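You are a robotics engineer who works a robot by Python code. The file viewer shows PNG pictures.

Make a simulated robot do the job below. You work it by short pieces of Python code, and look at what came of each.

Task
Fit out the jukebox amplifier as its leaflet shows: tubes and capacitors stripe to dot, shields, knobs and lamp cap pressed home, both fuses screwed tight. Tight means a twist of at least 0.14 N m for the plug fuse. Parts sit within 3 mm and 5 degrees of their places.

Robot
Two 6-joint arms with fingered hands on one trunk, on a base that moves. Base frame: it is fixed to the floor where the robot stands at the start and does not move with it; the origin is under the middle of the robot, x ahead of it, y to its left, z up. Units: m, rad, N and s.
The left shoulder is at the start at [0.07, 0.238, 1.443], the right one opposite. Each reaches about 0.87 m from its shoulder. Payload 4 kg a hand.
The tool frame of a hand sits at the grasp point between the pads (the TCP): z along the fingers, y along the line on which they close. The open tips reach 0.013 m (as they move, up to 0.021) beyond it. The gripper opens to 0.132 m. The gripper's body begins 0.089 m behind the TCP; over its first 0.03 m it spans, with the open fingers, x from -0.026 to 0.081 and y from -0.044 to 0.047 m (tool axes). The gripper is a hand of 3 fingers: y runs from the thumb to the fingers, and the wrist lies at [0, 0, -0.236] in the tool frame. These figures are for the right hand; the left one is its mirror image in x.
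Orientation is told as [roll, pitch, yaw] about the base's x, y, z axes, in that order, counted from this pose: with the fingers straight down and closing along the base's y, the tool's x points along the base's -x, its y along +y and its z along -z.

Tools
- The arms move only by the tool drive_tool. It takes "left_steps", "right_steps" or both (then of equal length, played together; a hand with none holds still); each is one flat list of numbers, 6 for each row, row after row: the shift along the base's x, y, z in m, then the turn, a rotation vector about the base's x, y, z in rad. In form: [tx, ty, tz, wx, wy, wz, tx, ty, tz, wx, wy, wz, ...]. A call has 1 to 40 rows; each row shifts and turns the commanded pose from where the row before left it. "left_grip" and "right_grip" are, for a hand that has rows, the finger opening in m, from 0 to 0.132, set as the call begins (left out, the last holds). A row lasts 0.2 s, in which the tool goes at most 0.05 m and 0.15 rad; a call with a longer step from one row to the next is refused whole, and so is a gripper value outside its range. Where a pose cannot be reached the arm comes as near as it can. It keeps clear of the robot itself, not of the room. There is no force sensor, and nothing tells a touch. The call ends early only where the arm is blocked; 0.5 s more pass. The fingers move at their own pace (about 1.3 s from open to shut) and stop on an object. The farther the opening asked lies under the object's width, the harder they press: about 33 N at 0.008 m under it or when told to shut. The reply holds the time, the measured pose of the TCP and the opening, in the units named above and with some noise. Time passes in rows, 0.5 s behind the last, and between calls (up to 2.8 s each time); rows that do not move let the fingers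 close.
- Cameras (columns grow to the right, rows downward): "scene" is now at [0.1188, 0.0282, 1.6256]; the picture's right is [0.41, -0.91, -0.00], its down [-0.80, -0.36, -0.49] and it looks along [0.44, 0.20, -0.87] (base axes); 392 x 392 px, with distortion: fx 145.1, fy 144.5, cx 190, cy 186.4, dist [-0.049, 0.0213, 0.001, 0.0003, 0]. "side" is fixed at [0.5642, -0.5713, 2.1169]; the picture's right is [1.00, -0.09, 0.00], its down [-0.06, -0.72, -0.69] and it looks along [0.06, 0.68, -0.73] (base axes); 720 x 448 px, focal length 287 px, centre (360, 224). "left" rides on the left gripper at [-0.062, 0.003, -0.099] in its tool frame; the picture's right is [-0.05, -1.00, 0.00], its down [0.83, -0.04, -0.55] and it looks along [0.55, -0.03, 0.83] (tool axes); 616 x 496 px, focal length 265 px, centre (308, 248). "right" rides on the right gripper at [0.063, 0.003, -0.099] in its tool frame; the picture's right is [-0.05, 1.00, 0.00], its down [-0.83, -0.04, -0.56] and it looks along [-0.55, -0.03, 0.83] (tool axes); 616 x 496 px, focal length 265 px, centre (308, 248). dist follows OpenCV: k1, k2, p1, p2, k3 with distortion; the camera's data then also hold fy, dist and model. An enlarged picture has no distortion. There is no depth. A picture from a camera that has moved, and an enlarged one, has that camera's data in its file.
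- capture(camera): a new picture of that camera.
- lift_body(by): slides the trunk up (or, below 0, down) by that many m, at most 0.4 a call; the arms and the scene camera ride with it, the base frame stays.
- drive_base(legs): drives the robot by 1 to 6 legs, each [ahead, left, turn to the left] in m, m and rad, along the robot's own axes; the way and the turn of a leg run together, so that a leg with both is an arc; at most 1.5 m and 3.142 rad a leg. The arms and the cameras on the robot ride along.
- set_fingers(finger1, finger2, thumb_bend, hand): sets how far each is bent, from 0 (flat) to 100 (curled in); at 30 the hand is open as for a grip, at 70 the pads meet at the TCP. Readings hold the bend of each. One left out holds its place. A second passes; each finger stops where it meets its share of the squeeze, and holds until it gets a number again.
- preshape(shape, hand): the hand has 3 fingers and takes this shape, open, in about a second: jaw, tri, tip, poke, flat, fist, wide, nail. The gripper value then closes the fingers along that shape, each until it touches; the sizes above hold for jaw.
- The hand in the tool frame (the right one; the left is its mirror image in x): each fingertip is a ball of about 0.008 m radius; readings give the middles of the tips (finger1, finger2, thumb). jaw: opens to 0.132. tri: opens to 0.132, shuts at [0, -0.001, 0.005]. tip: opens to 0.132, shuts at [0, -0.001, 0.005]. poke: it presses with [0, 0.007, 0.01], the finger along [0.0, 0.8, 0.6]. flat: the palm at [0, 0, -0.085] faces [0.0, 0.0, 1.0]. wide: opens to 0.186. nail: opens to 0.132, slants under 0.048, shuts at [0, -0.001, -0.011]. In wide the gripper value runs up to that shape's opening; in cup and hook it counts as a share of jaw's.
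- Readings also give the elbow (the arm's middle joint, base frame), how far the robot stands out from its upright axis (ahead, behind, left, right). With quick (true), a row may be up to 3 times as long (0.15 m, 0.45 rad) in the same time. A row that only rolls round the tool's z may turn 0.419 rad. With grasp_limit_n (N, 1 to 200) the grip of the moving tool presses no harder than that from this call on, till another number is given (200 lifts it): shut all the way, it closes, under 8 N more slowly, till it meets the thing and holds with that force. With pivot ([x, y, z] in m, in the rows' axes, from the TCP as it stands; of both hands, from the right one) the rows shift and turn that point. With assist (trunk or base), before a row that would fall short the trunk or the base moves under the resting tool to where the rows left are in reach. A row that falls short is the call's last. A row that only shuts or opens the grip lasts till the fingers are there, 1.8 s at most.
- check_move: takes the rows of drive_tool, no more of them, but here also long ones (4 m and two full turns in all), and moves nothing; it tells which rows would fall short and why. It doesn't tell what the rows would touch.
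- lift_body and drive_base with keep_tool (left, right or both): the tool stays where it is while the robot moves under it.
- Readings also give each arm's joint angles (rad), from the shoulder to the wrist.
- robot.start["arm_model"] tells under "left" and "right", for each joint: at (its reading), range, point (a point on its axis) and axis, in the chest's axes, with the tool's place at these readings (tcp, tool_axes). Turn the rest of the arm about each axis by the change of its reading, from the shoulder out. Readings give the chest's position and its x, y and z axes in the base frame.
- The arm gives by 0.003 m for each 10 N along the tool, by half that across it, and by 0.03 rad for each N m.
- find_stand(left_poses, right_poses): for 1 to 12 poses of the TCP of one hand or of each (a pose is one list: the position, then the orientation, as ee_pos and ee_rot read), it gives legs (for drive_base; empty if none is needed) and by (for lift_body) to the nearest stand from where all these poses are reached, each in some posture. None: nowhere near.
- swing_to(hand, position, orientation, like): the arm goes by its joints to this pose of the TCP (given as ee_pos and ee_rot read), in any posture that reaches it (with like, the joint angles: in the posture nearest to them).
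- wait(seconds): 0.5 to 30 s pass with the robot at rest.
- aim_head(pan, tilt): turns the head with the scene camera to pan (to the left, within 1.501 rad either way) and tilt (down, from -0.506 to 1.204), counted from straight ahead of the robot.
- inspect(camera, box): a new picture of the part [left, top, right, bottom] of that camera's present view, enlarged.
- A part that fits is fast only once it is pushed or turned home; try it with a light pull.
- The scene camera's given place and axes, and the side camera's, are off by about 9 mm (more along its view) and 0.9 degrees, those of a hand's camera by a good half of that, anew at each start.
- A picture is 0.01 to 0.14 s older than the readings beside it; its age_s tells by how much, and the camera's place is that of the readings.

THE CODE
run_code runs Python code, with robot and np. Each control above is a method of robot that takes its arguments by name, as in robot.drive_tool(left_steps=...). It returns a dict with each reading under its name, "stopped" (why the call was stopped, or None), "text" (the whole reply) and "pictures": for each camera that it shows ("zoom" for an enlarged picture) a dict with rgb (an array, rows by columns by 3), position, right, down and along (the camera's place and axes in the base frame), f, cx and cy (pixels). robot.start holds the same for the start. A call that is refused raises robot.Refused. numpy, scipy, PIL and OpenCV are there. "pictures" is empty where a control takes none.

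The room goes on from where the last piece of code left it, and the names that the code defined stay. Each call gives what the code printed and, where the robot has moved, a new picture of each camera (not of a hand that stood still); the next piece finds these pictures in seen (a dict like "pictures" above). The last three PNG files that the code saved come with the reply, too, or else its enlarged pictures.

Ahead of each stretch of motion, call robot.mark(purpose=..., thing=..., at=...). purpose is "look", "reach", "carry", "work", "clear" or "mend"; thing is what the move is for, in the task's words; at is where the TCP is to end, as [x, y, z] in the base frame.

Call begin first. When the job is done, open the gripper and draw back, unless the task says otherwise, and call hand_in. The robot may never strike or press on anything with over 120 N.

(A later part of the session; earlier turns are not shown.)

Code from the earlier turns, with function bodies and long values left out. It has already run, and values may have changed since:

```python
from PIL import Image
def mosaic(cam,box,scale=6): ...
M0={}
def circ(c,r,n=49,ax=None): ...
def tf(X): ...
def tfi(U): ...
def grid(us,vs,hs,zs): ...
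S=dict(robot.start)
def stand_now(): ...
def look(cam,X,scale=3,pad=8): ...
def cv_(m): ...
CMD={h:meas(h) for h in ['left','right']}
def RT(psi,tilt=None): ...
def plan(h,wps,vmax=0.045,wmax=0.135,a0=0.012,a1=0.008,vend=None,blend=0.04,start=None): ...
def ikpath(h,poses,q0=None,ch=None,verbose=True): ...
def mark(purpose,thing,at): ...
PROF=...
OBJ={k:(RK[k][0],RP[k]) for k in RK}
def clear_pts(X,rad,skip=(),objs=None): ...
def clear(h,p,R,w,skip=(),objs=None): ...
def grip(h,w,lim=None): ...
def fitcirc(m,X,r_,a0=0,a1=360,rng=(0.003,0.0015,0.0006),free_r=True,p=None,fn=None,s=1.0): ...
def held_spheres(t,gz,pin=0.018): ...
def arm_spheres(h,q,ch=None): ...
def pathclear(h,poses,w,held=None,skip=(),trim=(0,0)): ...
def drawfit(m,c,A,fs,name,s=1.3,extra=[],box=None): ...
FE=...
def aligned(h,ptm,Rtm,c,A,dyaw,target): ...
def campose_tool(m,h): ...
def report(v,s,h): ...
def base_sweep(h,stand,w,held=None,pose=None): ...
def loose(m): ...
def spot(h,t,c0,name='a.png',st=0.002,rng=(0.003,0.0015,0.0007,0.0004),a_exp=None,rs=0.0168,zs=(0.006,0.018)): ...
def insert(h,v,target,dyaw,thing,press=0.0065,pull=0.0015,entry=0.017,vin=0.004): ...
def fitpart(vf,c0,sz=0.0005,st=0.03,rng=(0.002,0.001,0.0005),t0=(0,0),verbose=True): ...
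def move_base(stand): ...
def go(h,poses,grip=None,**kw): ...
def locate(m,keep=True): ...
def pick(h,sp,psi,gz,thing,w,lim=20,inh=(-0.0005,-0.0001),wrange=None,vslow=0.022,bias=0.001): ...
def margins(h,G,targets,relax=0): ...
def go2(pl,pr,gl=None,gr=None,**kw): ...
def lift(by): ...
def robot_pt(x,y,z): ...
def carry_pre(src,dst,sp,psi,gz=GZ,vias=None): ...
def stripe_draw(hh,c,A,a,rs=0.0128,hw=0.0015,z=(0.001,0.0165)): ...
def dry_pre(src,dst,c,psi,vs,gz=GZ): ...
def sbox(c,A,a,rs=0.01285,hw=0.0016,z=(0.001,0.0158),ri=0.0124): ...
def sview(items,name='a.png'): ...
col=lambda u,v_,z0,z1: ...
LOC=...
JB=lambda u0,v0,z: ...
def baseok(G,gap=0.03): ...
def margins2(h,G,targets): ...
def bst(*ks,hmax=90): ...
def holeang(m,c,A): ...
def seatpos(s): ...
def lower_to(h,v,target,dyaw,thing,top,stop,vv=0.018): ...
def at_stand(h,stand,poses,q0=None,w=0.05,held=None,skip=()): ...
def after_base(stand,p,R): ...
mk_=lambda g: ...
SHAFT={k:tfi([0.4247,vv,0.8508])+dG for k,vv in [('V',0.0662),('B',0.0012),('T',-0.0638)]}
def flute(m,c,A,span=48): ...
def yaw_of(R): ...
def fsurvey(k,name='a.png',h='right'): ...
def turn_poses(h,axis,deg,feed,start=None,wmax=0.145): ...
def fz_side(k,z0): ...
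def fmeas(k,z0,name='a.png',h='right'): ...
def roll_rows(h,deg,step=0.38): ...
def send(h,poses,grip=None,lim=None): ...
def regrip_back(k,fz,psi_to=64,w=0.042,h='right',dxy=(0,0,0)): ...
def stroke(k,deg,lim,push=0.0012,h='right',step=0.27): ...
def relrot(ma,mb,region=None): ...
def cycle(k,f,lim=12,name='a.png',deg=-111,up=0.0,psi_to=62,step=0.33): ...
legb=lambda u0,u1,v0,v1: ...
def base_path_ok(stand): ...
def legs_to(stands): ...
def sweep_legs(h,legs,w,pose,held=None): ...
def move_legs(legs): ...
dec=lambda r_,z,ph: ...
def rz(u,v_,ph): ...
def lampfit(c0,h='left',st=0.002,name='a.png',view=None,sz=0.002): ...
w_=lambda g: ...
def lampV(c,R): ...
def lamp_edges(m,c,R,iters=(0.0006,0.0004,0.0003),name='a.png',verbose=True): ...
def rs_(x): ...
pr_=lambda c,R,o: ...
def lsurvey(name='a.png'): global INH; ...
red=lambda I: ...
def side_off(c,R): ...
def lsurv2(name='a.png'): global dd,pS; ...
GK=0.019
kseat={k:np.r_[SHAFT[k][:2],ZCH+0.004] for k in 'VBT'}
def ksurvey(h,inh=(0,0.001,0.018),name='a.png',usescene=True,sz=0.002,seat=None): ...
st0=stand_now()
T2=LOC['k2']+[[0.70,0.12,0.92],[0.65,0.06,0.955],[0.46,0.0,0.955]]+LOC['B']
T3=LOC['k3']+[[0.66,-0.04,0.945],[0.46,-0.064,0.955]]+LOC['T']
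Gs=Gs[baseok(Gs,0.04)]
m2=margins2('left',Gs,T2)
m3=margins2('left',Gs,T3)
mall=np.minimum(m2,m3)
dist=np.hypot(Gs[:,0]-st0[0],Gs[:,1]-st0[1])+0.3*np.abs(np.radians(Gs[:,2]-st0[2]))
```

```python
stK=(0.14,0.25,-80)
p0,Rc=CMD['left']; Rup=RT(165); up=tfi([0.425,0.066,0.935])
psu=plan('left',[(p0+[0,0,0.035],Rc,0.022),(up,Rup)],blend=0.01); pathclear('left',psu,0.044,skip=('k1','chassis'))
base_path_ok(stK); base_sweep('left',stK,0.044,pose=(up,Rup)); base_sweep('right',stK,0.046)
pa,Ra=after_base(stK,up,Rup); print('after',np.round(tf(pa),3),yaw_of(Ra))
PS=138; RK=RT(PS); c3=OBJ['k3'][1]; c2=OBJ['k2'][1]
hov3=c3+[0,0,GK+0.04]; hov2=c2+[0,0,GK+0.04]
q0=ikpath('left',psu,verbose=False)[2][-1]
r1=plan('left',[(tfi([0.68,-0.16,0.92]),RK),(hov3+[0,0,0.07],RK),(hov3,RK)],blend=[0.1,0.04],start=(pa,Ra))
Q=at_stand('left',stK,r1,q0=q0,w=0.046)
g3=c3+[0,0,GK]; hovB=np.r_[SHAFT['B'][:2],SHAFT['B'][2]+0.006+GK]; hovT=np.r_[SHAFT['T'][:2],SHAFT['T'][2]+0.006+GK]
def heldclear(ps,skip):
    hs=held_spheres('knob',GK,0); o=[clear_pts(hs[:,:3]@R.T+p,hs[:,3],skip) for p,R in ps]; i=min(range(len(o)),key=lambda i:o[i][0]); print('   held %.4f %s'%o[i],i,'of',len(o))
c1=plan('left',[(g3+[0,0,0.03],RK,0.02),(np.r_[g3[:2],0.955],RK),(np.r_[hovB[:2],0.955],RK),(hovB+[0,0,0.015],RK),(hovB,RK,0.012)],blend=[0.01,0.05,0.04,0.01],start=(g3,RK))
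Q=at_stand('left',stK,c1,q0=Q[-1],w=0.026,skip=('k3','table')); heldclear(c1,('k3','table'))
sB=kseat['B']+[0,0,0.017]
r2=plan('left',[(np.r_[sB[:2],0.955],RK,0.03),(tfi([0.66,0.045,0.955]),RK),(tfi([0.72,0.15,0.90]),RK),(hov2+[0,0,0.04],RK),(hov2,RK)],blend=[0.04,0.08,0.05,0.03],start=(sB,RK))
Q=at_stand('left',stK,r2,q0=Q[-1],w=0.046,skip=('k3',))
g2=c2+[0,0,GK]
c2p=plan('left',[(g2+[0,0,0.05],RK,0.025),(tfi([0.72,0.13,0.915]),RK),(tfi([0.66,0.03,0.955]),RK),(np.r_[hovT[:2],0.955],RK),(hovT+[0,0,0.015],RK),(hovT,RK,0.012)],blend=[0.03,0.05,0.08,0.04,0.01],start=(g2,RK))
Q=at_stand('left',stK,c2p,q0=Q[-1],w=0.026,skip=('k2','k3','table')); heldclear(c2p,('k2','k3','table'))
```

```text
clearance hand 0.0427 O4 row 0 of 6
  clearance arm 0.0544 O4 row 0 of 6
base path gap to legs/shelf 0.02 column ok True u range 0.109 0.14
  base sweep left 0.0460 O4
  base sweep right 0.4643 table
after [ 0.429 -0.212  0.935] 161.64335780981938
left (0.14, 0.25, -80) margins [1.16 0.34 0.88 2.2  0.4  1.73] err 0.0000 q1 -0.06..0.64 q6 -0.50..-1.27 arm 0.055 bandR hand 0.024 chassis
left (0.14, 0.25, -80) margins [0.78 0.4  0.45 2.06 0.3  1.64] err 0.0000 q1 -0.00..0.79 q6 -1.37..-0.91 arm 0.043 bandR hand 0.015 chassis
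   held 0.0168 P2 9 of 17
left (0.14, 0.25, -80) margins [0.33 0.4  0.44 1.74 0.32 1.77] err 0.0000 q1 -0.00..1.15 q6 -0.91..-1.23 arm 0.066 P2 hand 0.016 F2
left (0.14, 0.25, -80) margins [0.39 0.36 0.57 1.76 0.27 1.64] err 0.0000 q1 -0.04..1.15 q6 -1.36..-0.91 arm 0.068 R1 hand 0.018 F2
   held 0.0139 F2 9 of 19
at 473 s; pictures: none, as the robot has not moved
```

```python
mark('clear','knob',up); grip('left',0.044); go('left',psu)
mark('reach','knob',c3+[0,0,GK]); move_base(stK)
mm=locate(mosaic('left',[0,0,616,496],3)); pt,Rt=campose_tool(mm,'left'); print('tool-cmd',np.round(tf(pt-CMD['left'][0])*1000,2),yaw_of(Rt),yaw_of(CMD['left'][1]))
dd=look('side',[kseat['V']+[0,0,0.02]],6); dd['view']=M0['side']['view']
for k,X in [('V',kseat['V']),('k2',c2),('k3',c3)]:
    dd=look('side',[X+[0,0,0.02]],6); dd['view']=M0['side']['view']
    Xf,r_,e_=fitcirc(dd,X+[0,0,0.023],0.0089,rng=(0.002,0.0012)); print(k,'side: disc - expected',np.round(tf(Xf-X-[0,0,0.023])*1000,2),'r %.2f res %.2f'%(r_*1000,e_))
dd=look('side',[SHAFT['B']],6); Image.fromarray(dd['rgb']).save('a.png')
```

```text
left U [0.4272 0.0685 0.8548] meas-cmd mm [ 0.1  0.4 -1. ] deg [ 0.07 -0.08 -0.07] w 0.0441 chest z 1.4868 t 474.6
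tips [[-0.0113, 0.0296, 0.0047], [0.0118, 0.0288, 0.0052], [-0.0001, -0.0307, 0.004]] [57.0, 57.0, 57.0]
rows 6 joint margins [1.43 0.31 1.02 2.72 0.4  2.53] ik err 0.0000 q end [ 0.29 -0.07  1.31 -0.07 -1.61 -0.48]
left U [0.4249 0.0668 0.9341] meas-cmd mm [-0.1  0.8 -0.9] deg [-0.11  0.03  0.2 ] w 0.0432 chest z 1.4867 t 476.2
stand [  0.143   0.249 -80.081   1.486]
right U [-0.1229 -0.0573  0.9896] meas-cmd mm [-1.8  1.7 -0.5] deg [ 0.07  0.28 -0.06] w 0.0457 chest z 1.4858 t 478.7
left U [ 0.4287 -0.2154  0.9335] meas-cmd mm [-1.2 -0.9 -1.4] deg [-0.09  0.09  0.1 ] w 0.0432 chest z 1.4858 t 478.7
  refine left 6 dv [-0.66 -1.2   0.14  1.48 -1.12 -0.05] rms 0.13
tool-cmd [-0.83  0.07  0.2 ] 161.8506639859725 161.7749833852243
V side: disc - expected [0.83 0.01 0.  ] r 8.24 res 0.11
k2 side: disc - expected [-0.07 -0.22  0.  ] r 8.68 res 0.04
k3 side: disc - expected [-0.12 -0.18  0.  ] r 8.78 res 0.04
at 479 s; pictures: scene, right, left, side, a.png
```

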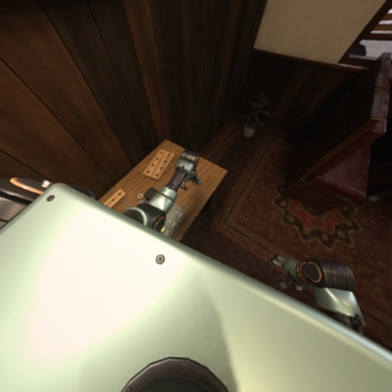

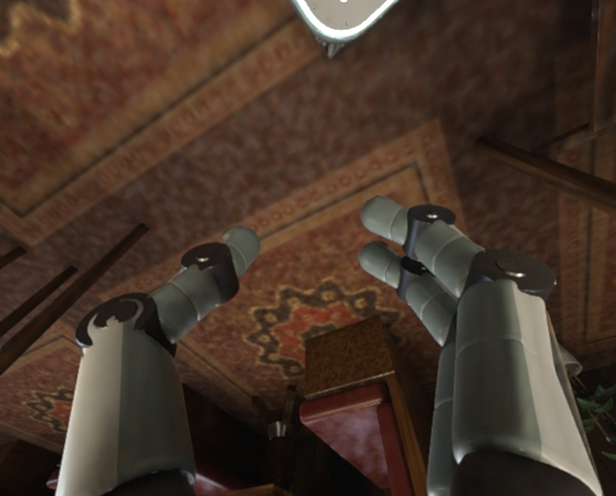

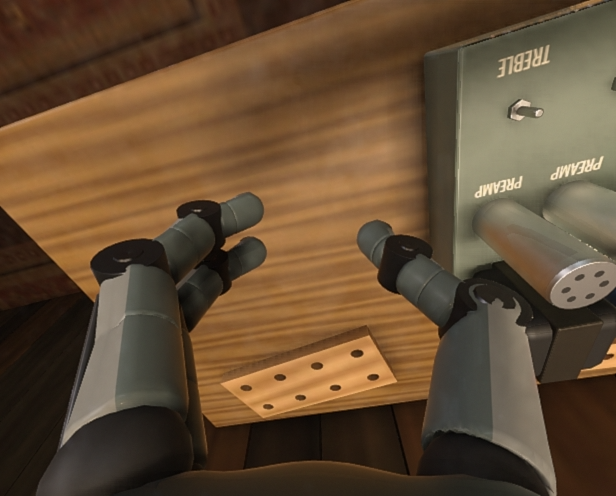

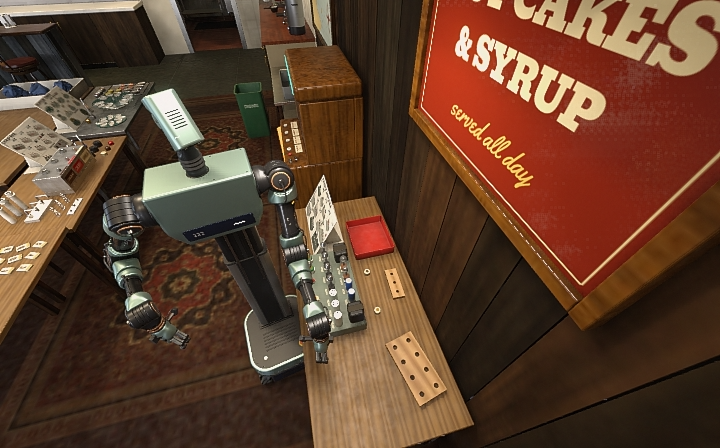

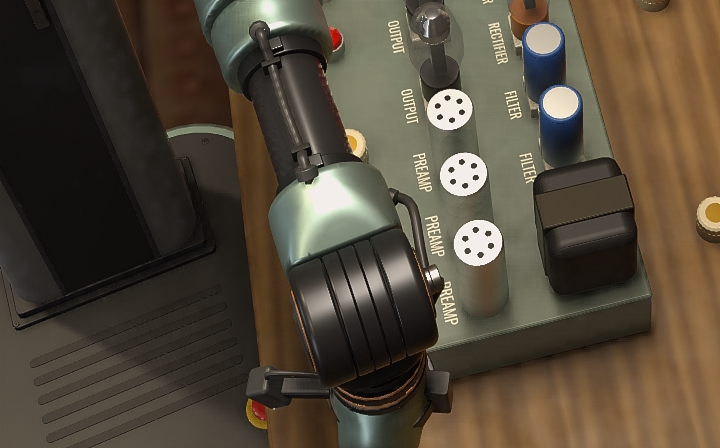

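```python
CMD['left']=(pt,Rt)
r1=plan('left',[(tfi([0.68,-0.15,0.915]),RK),(hov3+[0,0,0.06],RK),(hov3,RK)],blend=[0.1,0.04])
pathclear('left',r1,0.046)
mark('reach','knob',c3+[0,0,GK]); go('left',r1,grip=0.048)
mm=mosaic('left',[0,0,616,496],3)
try:
    mm=locate(mm); print(len(mm['view']['obs'])); ptl,Rtl=campose_tool(mm,'left'); print('located tool-cmd',np.round(tf(ptl-CMD['left'][0])*1000,2))
except Exception as ex: print(ex)
FE['knobT']={'hand':[('full',0.0089,0.023,0),('near',0.0159,0,60)]}; PROF['knobT']=PROF['knob']
sp=spot('left','knobT',c3,rng=(0.004,0.002,0.001,0.0005))
```

```text
clearance hand 0.0239 chassis row 13 of 14
  clearance arm 0.0546 bandR row 13 of 14
rows 14 joint margins [1.16 0.35 0.88 2.21 0.4  1.74] ik err 0.0000 q end [ 0.09  0.55  0.92  0.61 -1.11 -1.26]
left U [ 0.7123 -0.0261  0.8173] meas-cmd mm [-0.4  1.5 -1.2] deg [-0.1   0.32  0.04] w 0.0472 chest z 1.4875 t 482.7
  NO landmarks left
  NO landmarks left
0
located tool-cmd [-0.56  1.23  0.09]
  fit mm:  le/full -0.07~0.18; le/near -0.09~0.05;
part - expected [ 0.03 -0.39 -0.05] lean [-0.02  0.02] tool-cmd [-0.56  1.23  0.09]
at 483 s; pictures: scene, left, side, a.png
```

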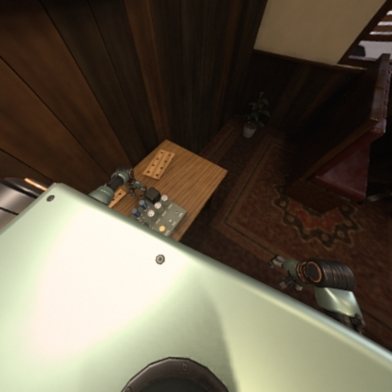

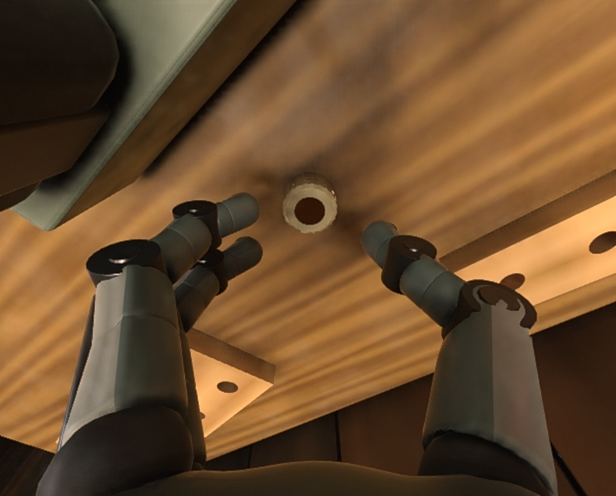

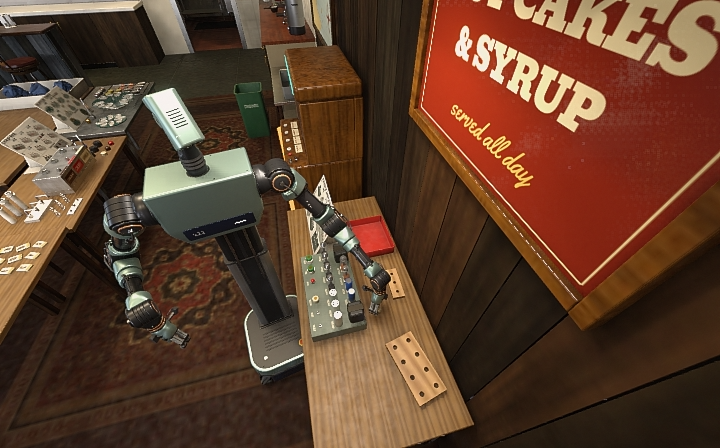

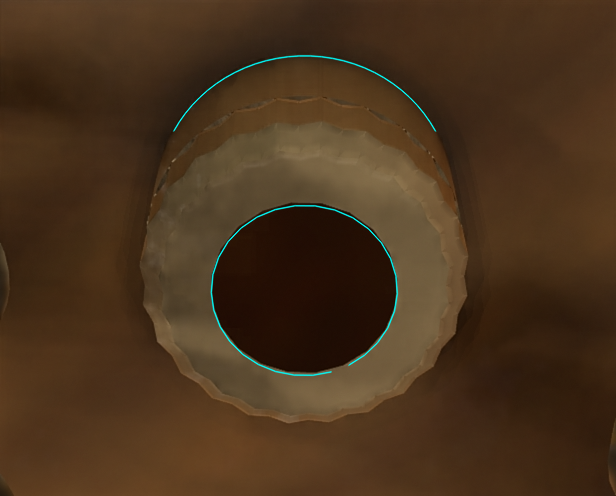

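```python
OBJ.pop('k3')
g=pick('left',sp,PS,GK,'knob',0.048,lim=24,wrange=(0.02,0.034),inh=(0.0003,0.001),bias=0.0003)
hh=loose(look('left',np.r_[circ(g-[0,0,GK],0.017,9),circ(g+[0,0,0.004],0.018,9)],6,8)); ptg,Rtg=campose_tool(hh,'left')
cg,Ag=fitpart([(hh,FE['knobT']['hand'],1)],ptg+Rtg@np.array([0,0.001,0.018]),sz=0.002,st=0.06,rng=(0.003,0.002,0.001,0.0005))
inh=Rtg.T@(cg-ptg); lean=np.degrees(Rtg.T@Ag[:,2]); print('in hand',np.round(inh*1000,2),'lean in tool',np.round(lean,2))
drawfit(hh,cg,Ag,FE['knobT']['hand'],'b.png',1.0)
hovB=np.r_[SHAFT['B'][:2],SHAFT['B'][2]+0.006+GK]-RK@np.array([-0.001,0.0015,0])
c1=plan('left',[(g+[0,0,0.03],RK,0.02),(np.r_[g[:2],0.96],RK),(np.r_[hovB[:2],0.96],RK),(hovB+[0,0,0.015],RK),(hovB,RK,0.012)],blend=[0.01,0.05,0.04,0.01])
pathclear('left',c1,0.026,skip=('table',)); heldclear(c1,('table',))
mark('carry','knob',hovB); go('left',c1)
v=ksurvey('left',inh=(-0.001,0.0015,0.018)); report(v,kseat['B'],'left'); print(S['left_gripper_width'])
```

```text
rows 4 joint margins [1.27 0.88 0.52 2.25 0.93 1.59] ik err 0.0000 q end [ 0.26  0.48  0.56  0.58 -0.94 -1.41]
left U [ 0.7132 -0.0266  0.7786] meas-cmd mm [-0.7  1.1  0.2] deg [ 0.25 -0.15 -0.01] w 0.0472 chest z 1.4875 t 483.7
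left U [ 0.7135 -0.0265  0.7787] meas-cmd mm [-0.4  1.1  0.3] deg [ 0.29 -0.19 -0.01] w 0.024 chest z 1.4874 t 485.2
tips [[-0.0122, 0.0194, 0.0047], [0.012, 0.0196, 0.0052], [-0.0003, -0.0216, 0.0039]] [64.0, 64.0, 62.0]
  fit mm:  le/full -0.02~0.03; le/near -0.02~0.08;
in hand [ 0.45  1.6  19.9 ] lean in tool [ -1.11  -1.36 -57.27]
  clearance hand 0.0161 chassis row 0 of 17
  clearance arm 0.0436 bandR row 0 of 17
   held 0.0218 P2 9 of 17
rows 17 joint margins [0.77 0.4  0.44 2.05 0.29 1.63] ik err 0.0000 q end [-0.36  0.    1.81  0.   -1.46 -0.91]
left U [0.4272 0.0024 0.875 ] meas-cmd mm [ 0.2  0.7 -0.3] deg [ 0.22 -0.27 -0.01] w 0.0231 chest z 1.4873 t 489.0
  refine left 12 dv [ 0.15 -1.07 -0.31  0.49  0.77  1.96] rms 0.29
  fit mm:  le/full -0.02~0.02; le/near -0.01~0.01;
hand only: in hand [ 1.08  1.81 19.45] lean [-1.7   2.37]
  refine scene 7 dv [ 0.27  0.05  0.1  -0.04  0.82 -0.3 ] rms 0.14
  s disc - hand fit [-0.5   0.05 -0.  ] r 8.30 res 0.24
  d disc - hand fit [ 0.05 -0.16 -0.  ] r 8.67 res 0.13
base-socket [ 1.04 -1.24 19.71] lean [-1.92  2.57] tool-cmd [-0.19  0.17  0.61] in hand [ 0.86  1.82 19.05]
0.0231
at 489 s; pictures: scene, left, side, b.png, a.png
```

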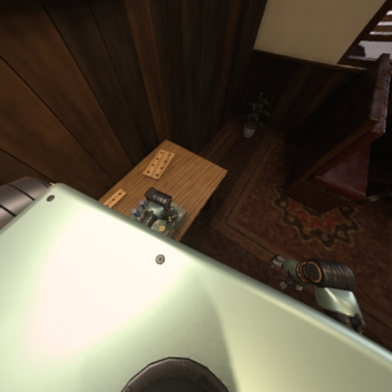

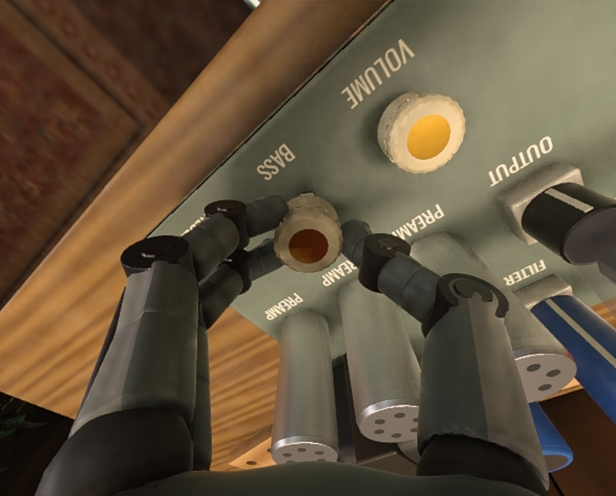

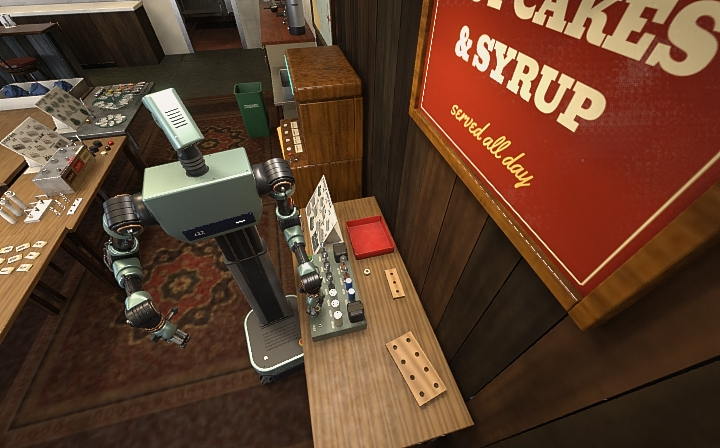

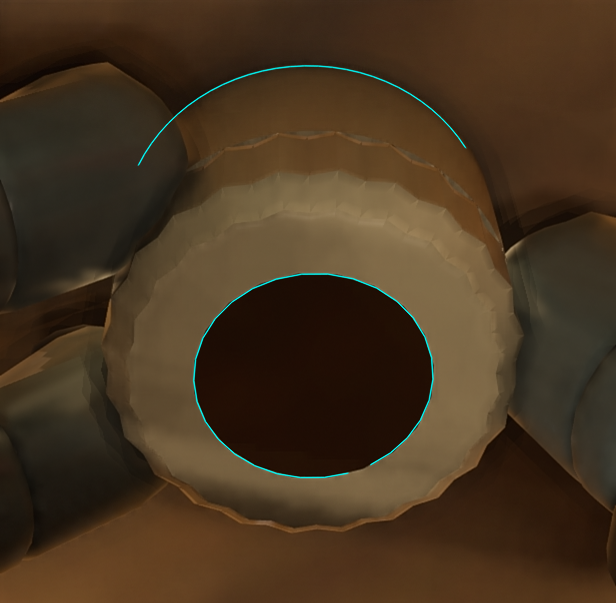

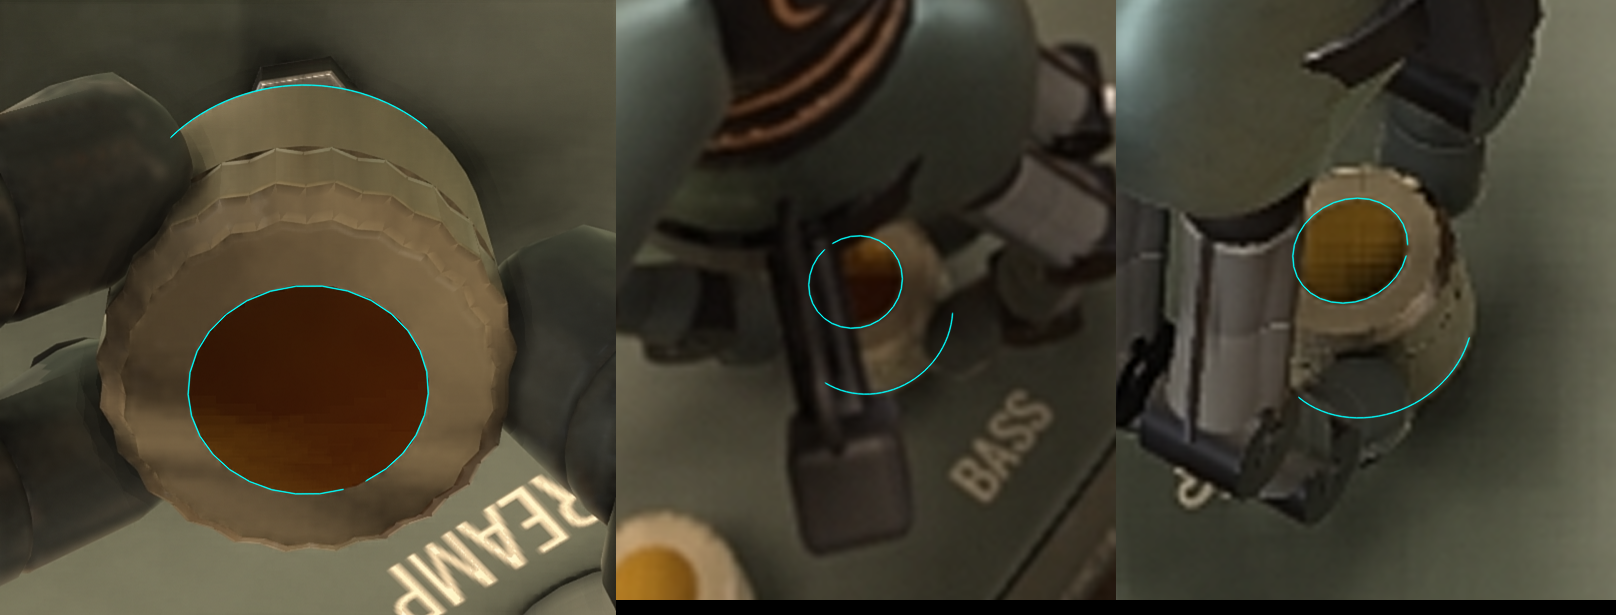

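```python
def rebias(v):
    c=v['c_raw']; ray=c+v['A_raw'][:,2]*0.01-cv_(v['h'])['position']; ray/=abs(ray[2]); v['c']=c+ray*0.0002; return v
v=rebias(v); report(v,kseat['B'],'left')
tipdz=SHAFT['B'][2]-kseat['B'][2]
seat,Rk=aligned('left',v['pt'],v['Rt'],v['c'],v['A'],0,kseat['B'])
for dy in (0,4,8,12):
    s_,R_=aligned('left',v['pt'],v['Rt'],v['c'],v['A'],dy,kseat['B']); print(dy,clear('left',s_-[0,0,0.003],R_,0.025,skip=('chassis',)),clear('left',s_-[0,0,0.002],R_,0.044,skip=('chassis',)))
ps=plan('left',[(seat+[0,0,tipdz+0.002],Rk,0.004)],start=(v['pt'],v['Rt']))
pathclear('left',ps+[(seat-[0,0,0.003],Rk)],0.024)
CMD['left']=(v['pt'],v['Rt']); mark('carry','knob',seat); go('left',ps)
v=rebias(ksurvey('left',inh=(0.001,0.0018,0.0194))); report(v,kseat['B'],'left')
```

```text
base-socket [ 1.3  -1.46 19.11] lean [-1.92  2.57] tool-cmd [-0.19  0.17  0.61] in hand [ 1.2   1.81 19.65]
0 (np.float64(0.016391456132967087), 'P1') (np.float64(0.015706125864451914), 'P1')
4 (np.float64(0.018442730589911457), 'k1') (np.float64(0.01740311272331942), 'k1')
8 (np.float64(0.01629214229467682), 'k1') (np.float64(0.014861179666701165), 'k1')
12 (np.float64(0.014259444510632498), 'k1') (np.float64(0.01244887179358739), 'k1')
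  clearance hand 0.0098 chassis row 3 of 4
  clearance arm 0.0540 P2 row 3 of 4
rows 3 joint margins [0.81 0.41 0.72 2.82 0.5  2.1 ] ik err 0.0000 q end [-0.31  0.02  1.77  0.04 -1.51 -0.9 ]
left U [0.4266 0.0027 0.8723] meas-cmd mm [0.4 0.3 0.3] deg [ 0.17 -0.16 -0.09] w 0.0231 chest z 1.4873 t 490.1
  refine left 12 dv [-0.45  0.22  0.28  0.87 -0.18 -0.83] rms 0.30
  fit mm:  le/full -0.01~0.02; le/near -0.00~0.01;
hand only: in hand [ 1.16  1.84 19.57] lean [ 0.09 -0.29]
  refine scene 7 dv [ 0.25  0.03  0.13  0.07  0.78 -0.32] rms 0.15
  s disc - hand fit [ 0.03  0.12 -0.  ] r 8.70 res 0.11
  d disc - hand fit [ 0.59 -0.12 -0.  ] r 8.51 res 0.22
base-socket [ 0.18  0.62 15.77] lean [-0.14 -0.09] tool-cmd [0.08 0.63 0.73] in hand [ 1.27  1.83 19.77]
at 490 s; pictures: scene, left, side, a.png
```

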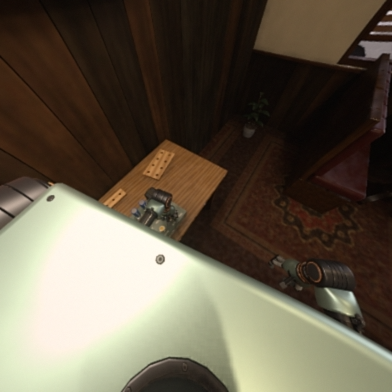

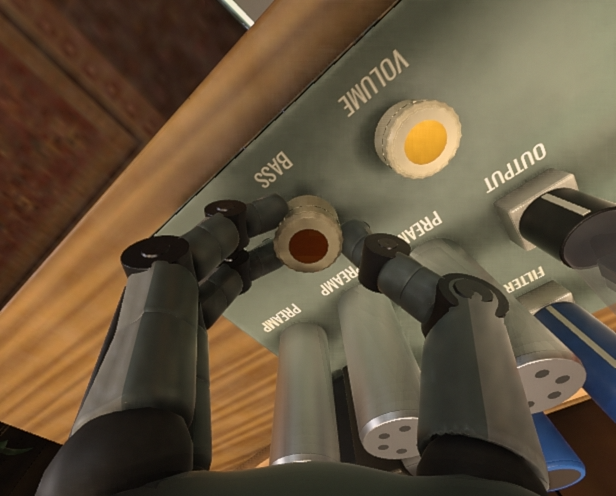

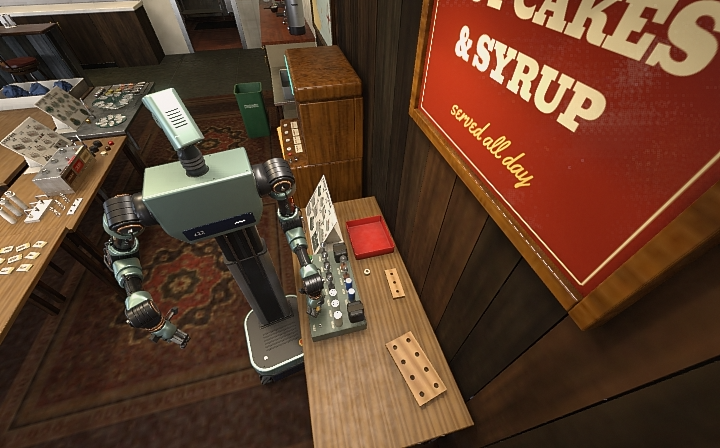

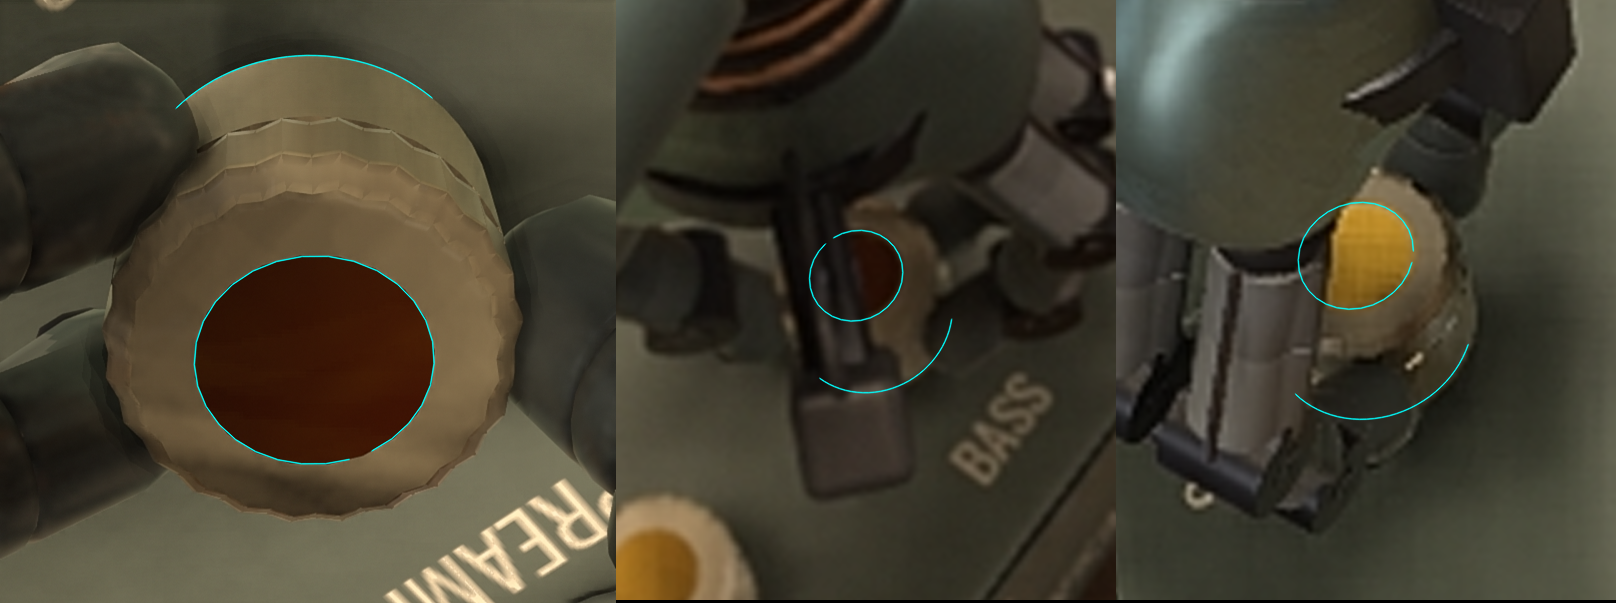

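```python
seat,Rk=insert('left',v,kseat['B'],0,'knob',press=0.0102,pull=0.0003,entry=0.0145,vin=0.004)
v2=rebias(ksurvey('left',inh=(0.001,0.0018,0.0185))); report(v2,kseat['B'],'left'); print(S['left_gripper_width'],S['left_fingertips'])
```

```text
rows 10 joint margins [0.84 0.42 0.75 2.82 0.5  2.1 ] ik err 0.0000 q end [-0.3   0.02  1.71  0.04 -1.47 -0.9 ]
left U [0.426  0.0035 0.8544] meas-cmd mm [-0.2  1.  -2.8] deg [-0.28  0.49 -0.  ] w 0.0239 chest z 1.4869 t 492.4
  refine left 12 dv [-0.11  0.36  0.44  0.8   0.64  0.91] rms 0.29
  fit mm:  le/full -0.00~0.02; le/near 0.00~0.01;
hand only: in hand [ 1.17  1.15 17.35] lean [ 0.31 -0.28]
  refine scene 7 dv [ 0.23  0.04  0.15  0.03  0.77 -0.24] rms 0.19
  s disc - hand fit [0.46 0.59 0.  ] r 9.20 res 0.23
  d disc - hand fit [ 0.98 -0.44  0.  ] r 8.11 res 0.32
base-socket [-0.11 -0.01 -0.11] lean [ 0.09 -0.08] tool-cmd [-0.5  -0.34 -2.66] in hand [ 1.28  1.15 17.54]
0.0239 [[-0.0129, 0.0173, 0.0052], [0.012, 0.017, 0.0043], [-0.0003, -0.0197, 0.0043]]
at 492 s; pictures: scene, left, side, a.png
```

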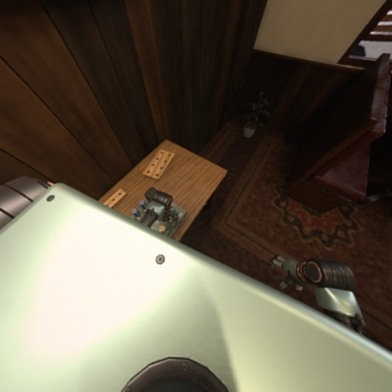

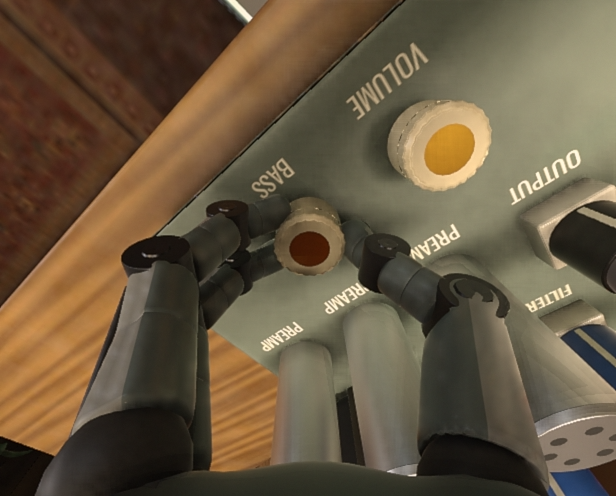

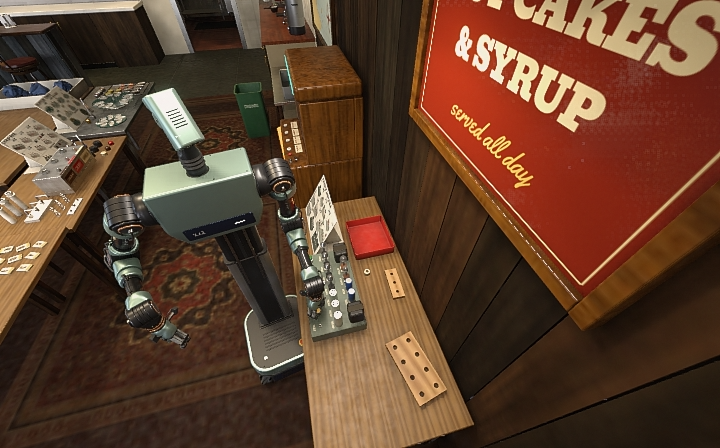

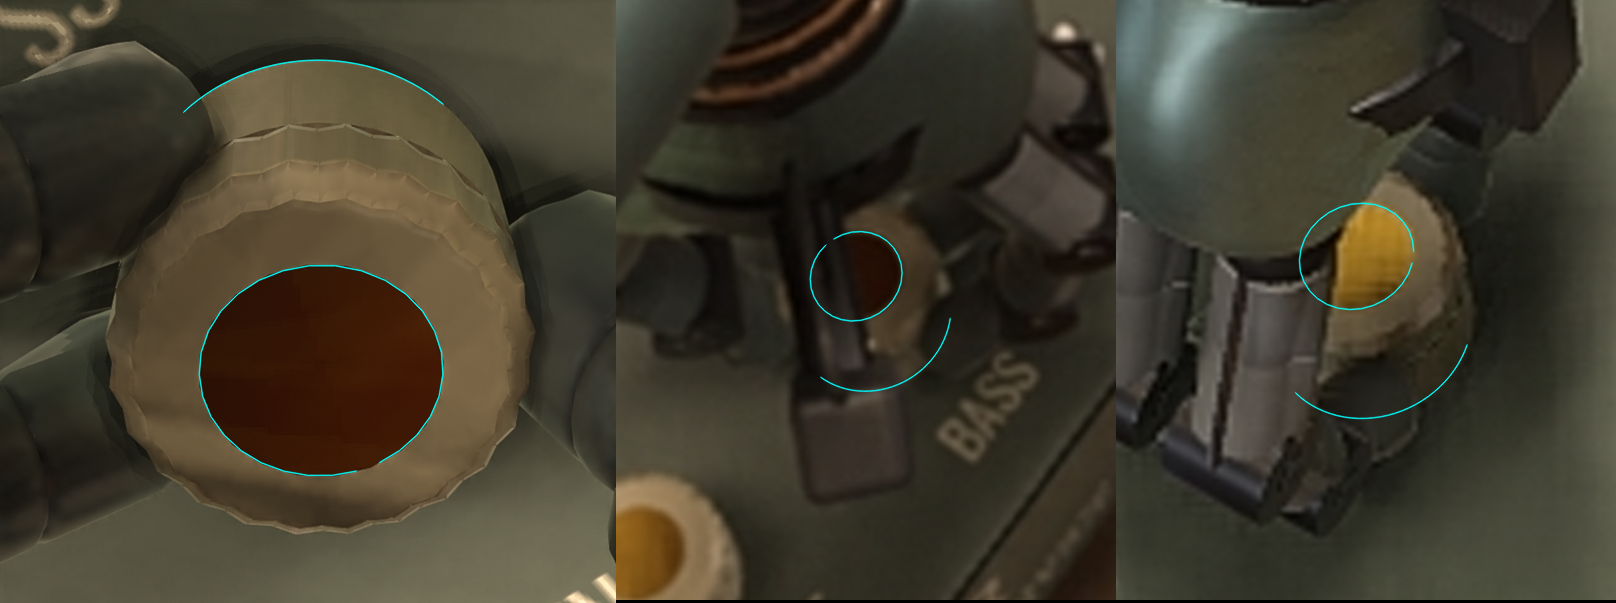

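```python
OBJ['k3']=('knob',kseat['B'].copy())
p0,Rc=CMD['left']
r2=plan('left',[(np.r_[p0[:2],0.90],Rc,0.025),(np.r_[p0[:2],0.962],None),(tfi([0.66,0.045,0.962]),RK),(tfi([0.72,0.15,0.905]),RK),(hov2+[0,0,0.04],RK),(hov2,RK)],blend=[0.005,0.045,0.08,0.05,0.03])
pathclear('left',r2,0.046,skip=('k3',)); print(ikpath('left',r2,verbose=False)[:2])
cl=min(clear('left',p,R_,0.046,('k3',))[0] for p,R_ in r2); assert cl>0.01
mark('clear','knob',p0+[0,0,0.06]); grip('left',0.046)
mark('reach','knob',c2+[0,0,GK]); go('left',r2)
sp=spot('left','knobT',c2,rng=(0.004,0.002,0.001,0.0005))
```

```text
clearance hand 0.0157 P1 row 0 of 17
  clearance arm 0.0644 P2 row 0 of 17
(array([0.317 , 0.422 , 0.4413, 1.7355, 0.2646, 1.765 ]), np.float64(5.722989452574754e-06))
left U [0.4278 0.0018 0.8546] meas-cmd mm [ 1.7 -0.6 -2.6] deg [-0.14  0.22 -0.13] w 0.0458 chest z 1.4873 t 494.4
tips [[-0.0114, 0.031, 0.0049], [0.0124, 0.0313, 0.0057], [-0.0009, -0.0324, 0.0047]] [56.0, 56.0, 56.0]
rows 17 joint margins [0.32 0.42 0.44 1.74 0.27 1.76] ik err 0.0000 q end [-0.64  0.83  1.26  1.05 -0.75 -1.24]
left U [0.7238 0.2034 0.816 ] meas-cmd mm [ 1.5 -0.8 -2.5] deg [-0.01  0.24 -0.01] w 0.0457 chest z 1.4876 t 498.9
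  fit mm:  le/full 0.00~0.05; le/near 0.06~0.02;
part - expected [ 0.36 -0.12  0.04] lean [ 0.02 -0.01] tool-cmd [ 1.25 -1.04 -0.74]
at 499 s; pictures: scene, left, side, a.png
```

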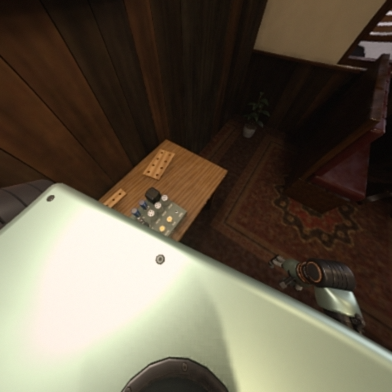

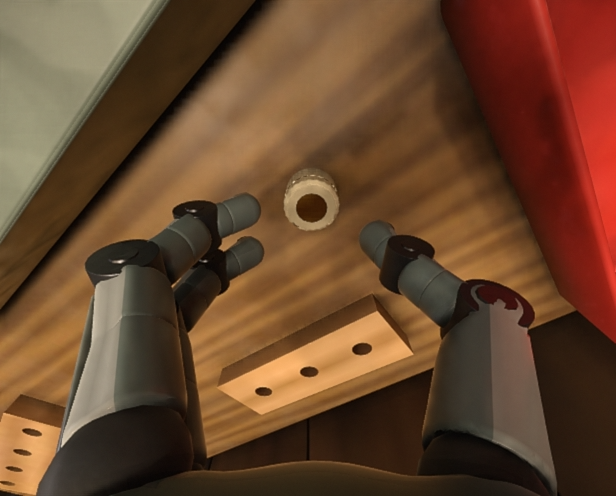

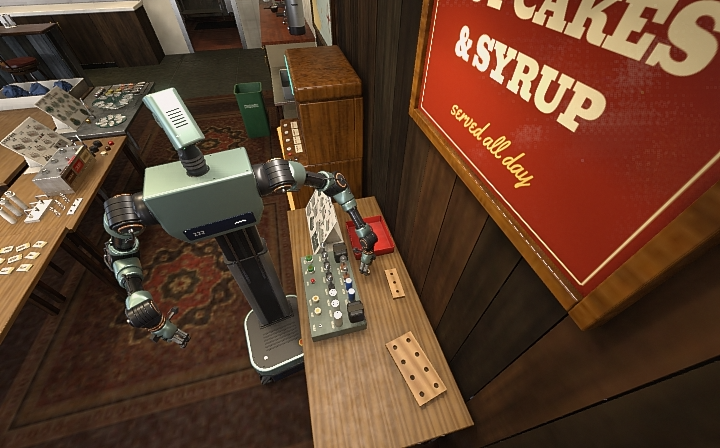

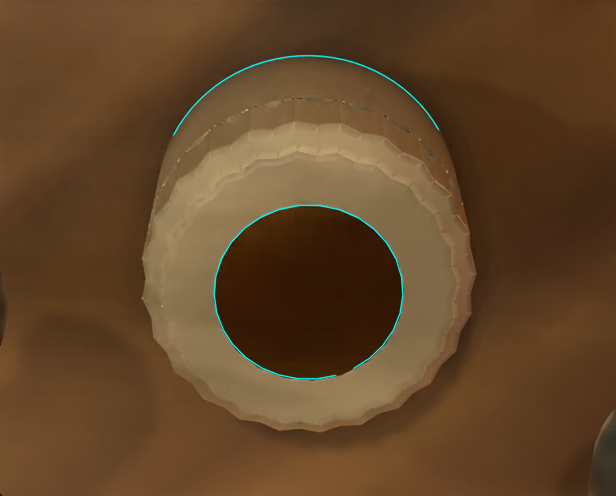

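```python
OBJ.pop('k2')
print('CMD shift at pick',np.round(tf(sp['pt']-CMD['left'][0])*1000,2))
g=pick('left',sp,PS,GK,'knob',0.047,lim=24,wrange=(0.02,0.034),inh=(0.0003,0.0012),bias=0.0003)
hh=loose(look('left',np.r_[circ(g-[0,0,GK],0.017,9),circ(g+[0,0,0.004],0.018,9)],6,8)); ptg,Rtg=campose_tool(hh,'left')
cg,Ag=fitpart([(hh,FE['knobT']['hand'],1)],ptg+Rtg@np.array([0,0.001,0.018]),sz=0.002,st=0.06,rng=(0.003,0.002,0.001,0.0005))
inh=Rtg.T@(cg-ptg); lean=np.degrees(Rtg.T@Ag[:,2]); print('in hand',np.round(inh*1000,2),'lean in tool',np.round(lean,2))
hovT=np.r_[SHAFT['T'][:2],SHAFT['T'][2]+0.006+GK]-RK@np.array([0,0.0015,0])
c2p=plan('left',[(g+[0,0,0.05],RK,0.025),(tfi([0.72,0.13,0.918]),RK),(tfi([0.66,0.03,0.962]),RK),(np.r_[hovT[:2],0.962],RK),(hovT+[0,0,0.015],RK),(hovT,RK,0.012)],blend=[0.03,0.05,0.08,0.04,0.01])
pathclear('left',c2p,0.026,skip=('table',)); heldclear(c2p,('table',))
mark('carry','knob',hovT); go('left',c2p)
v=rebias(ksurvey('left',inh=(0.0,0.0015,0.019))); report(v,kseat['T'],'left'); print(S['left_gripper_width'])
```

```text
CMD shift at pick [ 1.25 -1.04 -0.74]
rows 4 joint margins [0.55 1.11 1.   1.81 1.25 1.59] ik err 0.0000 q end [-0.47  0.71  1.04  1.02 -0.74 -1.41]
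left U [0.7236 0.2037 0.7761] meas-cmd mm [-0.4 -1.1 -2.4] deg [-0.01  0.24 -0.01] w 0.0472 chest z 1.4876 t 500.1
left U [0.7239 0.2037 0.7763] meas-cmd mm [-0.  -1.1 -2.2] deg [-0.01  0.24 -0.01] w 0.0246 chest z 1.4875 t 501.8
tips [[-0.0116, 0.0204, 0.0057], [0.0124, 0.0178, 0.0053], [-0.0003, -0.0185, 0.0033]] [63.0, 64.0, 62.0]
  fit mm:  le/full 0.01~0.02; le/near -0.00~0.01;
in hand [ 0.27  0.82 17.24] lean in tool [ -3.94   3.68 -57.04]
  clearance hand 0.0186 P2 row 18 of 19
  clearance arm 0.0692 R1 row 0 of 19
   held 0.0209 F2 9 of 19
rows 19 joint margins [0.38 0.36 0.56 1.75 0.25 1.63] ik err 0.0000 q end [-0.16 -0.03  1.65 -0.03 -1.49 -0.91]
left U [ 0.4247 -0.0629  0.8736] meas-cmd mm [-1.5 -0.3 -1.7] deg [-0.16 -0.09 -0.41] w 0.0235 chest z 1.4867 t 506.6
  refine left 9 dv [-1.    1.04 -1.22  1.12 -0.78  1.39] rms 0.24
  fit mm:  le/full 0.03~0.02; le/near -0.00~0.01;
hand only: in hand [ 0.74  0.54 17.36] lean [-6.    0.94]
  refine scene 6 dv [ 0.38  0.08 -0.17 -0.13  0.89 -0.61] rms 0.24
  s disc - hand fit [-0.21  0.71 -0.  ] r 9.07 res 0.20
  d disc - hand fit [-0.04  0.1  -0.  ] r 8.73 res 0.22
base-socket [-0.18  0.08 20.99] lean [-6.22  1.14] tool-cmd [-1.48  0.01  0.38] in hand [ 0.85  0.53 17.56]
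0.0235
at 507 s; pictures: scene, left, side, a.png
```

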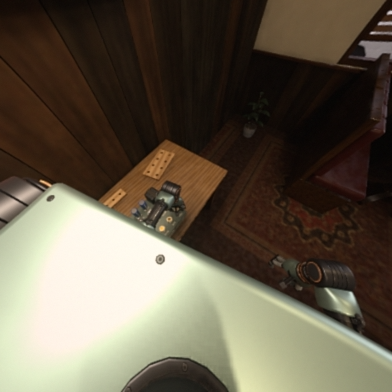

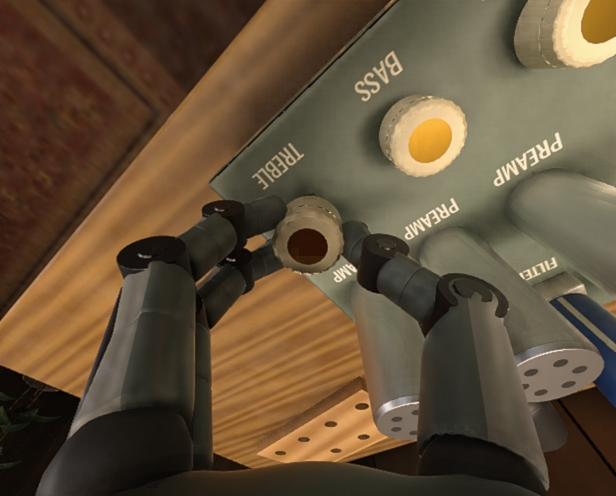

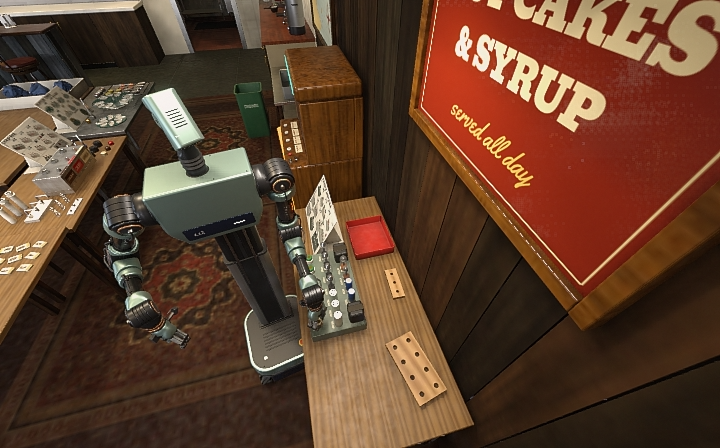

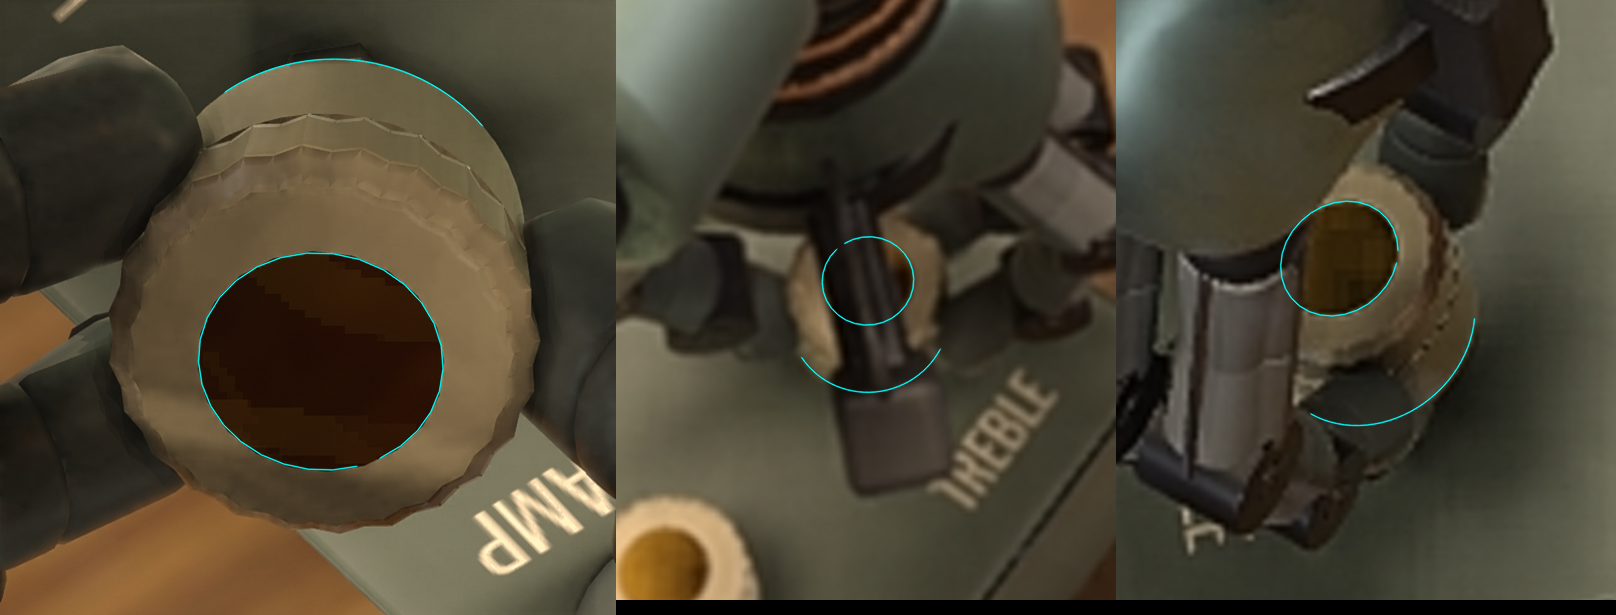

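```python
for dy in (-10,0,5,10,15,20,30,40):
    s_,R_=aligned('left',v['pt'],v['Rt'],v['c'],v['A'],dy,kseat['T'])
    q=ikpath('left',[(s_+[0,0,0.015],R_),(s_-[0,0,0.003],R_)],verbose=False)
    a=arm_spheres('left',q[2][-1])
    print(dy,'%.4f %s'%clear('left',s_-[0,0,0.003],R_,0.025,skip=('chassis',)),'open %.4f %s'%clear('left',s_-[0,0,0.002],R_,0.042,skip=('chassis',)),'rise %.4f %s'%clear('left',s_+[0,0,0.03],R_,0.042,skip=('chassis',)),'chassis %.4f %s'%clear('left',s_-[0,0,0.003],R_,0.025),'arm %.4f %s'%clear_pts(a[:,:3],a[:,3],()),np.round(q[0],2))
```

```text
-10 0.0108 P2 open 0.0099 P2 rise 0.0116 P2 chassis 0.0074 chassis arm 0.0455 P3 [1.03 0.44 0.93 2.72 0.48 1.9 ]
0 0.0134 P2 open 0.0127 P2 rise 0.0142 P2 chassis 0.0074 chassis arm 0.0454 P3 [1.02 0.45 0.91 2.71 0.5  2.07]
5 0.0160 P2 open 0.0153 P2 rise 0.0167 P2 chassis 0.0074 chassis arm 0.0454 P3 [1.01 0.45 0.91 2.71 0.51 2.16]
10 0.0147 k3 open 0.0129 k3 rise 0.0198 P2 chassis 0.0074 chassis arm 0.0455 P3 [1.01 0.45 0.9  2.7  0.52 2.25]
15 0.0119 k3 open 0.0096 k3 rise 0.0225 k3 chassis 0.0074 chassis arm 0.0457 P3 [1.   0.45 0.89 2.7  0.53 2.33]
20 0.0093 k3 open 0.0065 k3 rise 0.0210 k3 chassis 0.0074 chassis arm 0.0460 P3 [0.99 0.45 0.89 2.7  0.54 2.42]
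30 0.0051 k3 open 0.0014 k3 rise 0.0189 k3 chassis 0.0051 k3 arm 0.0469 P3 [0.98 0.45 0.87 2.71 0.56 2.59]
40 0.0027 k3 open -0.0014 k3 rise 0.0179 k3 chassis 0.0027 k3 arm 0.0481 P3 [0.96 0.45 0.86 2.72 0.58 2.77]
at 507 s; pictures: none, as the robot has not moved
```

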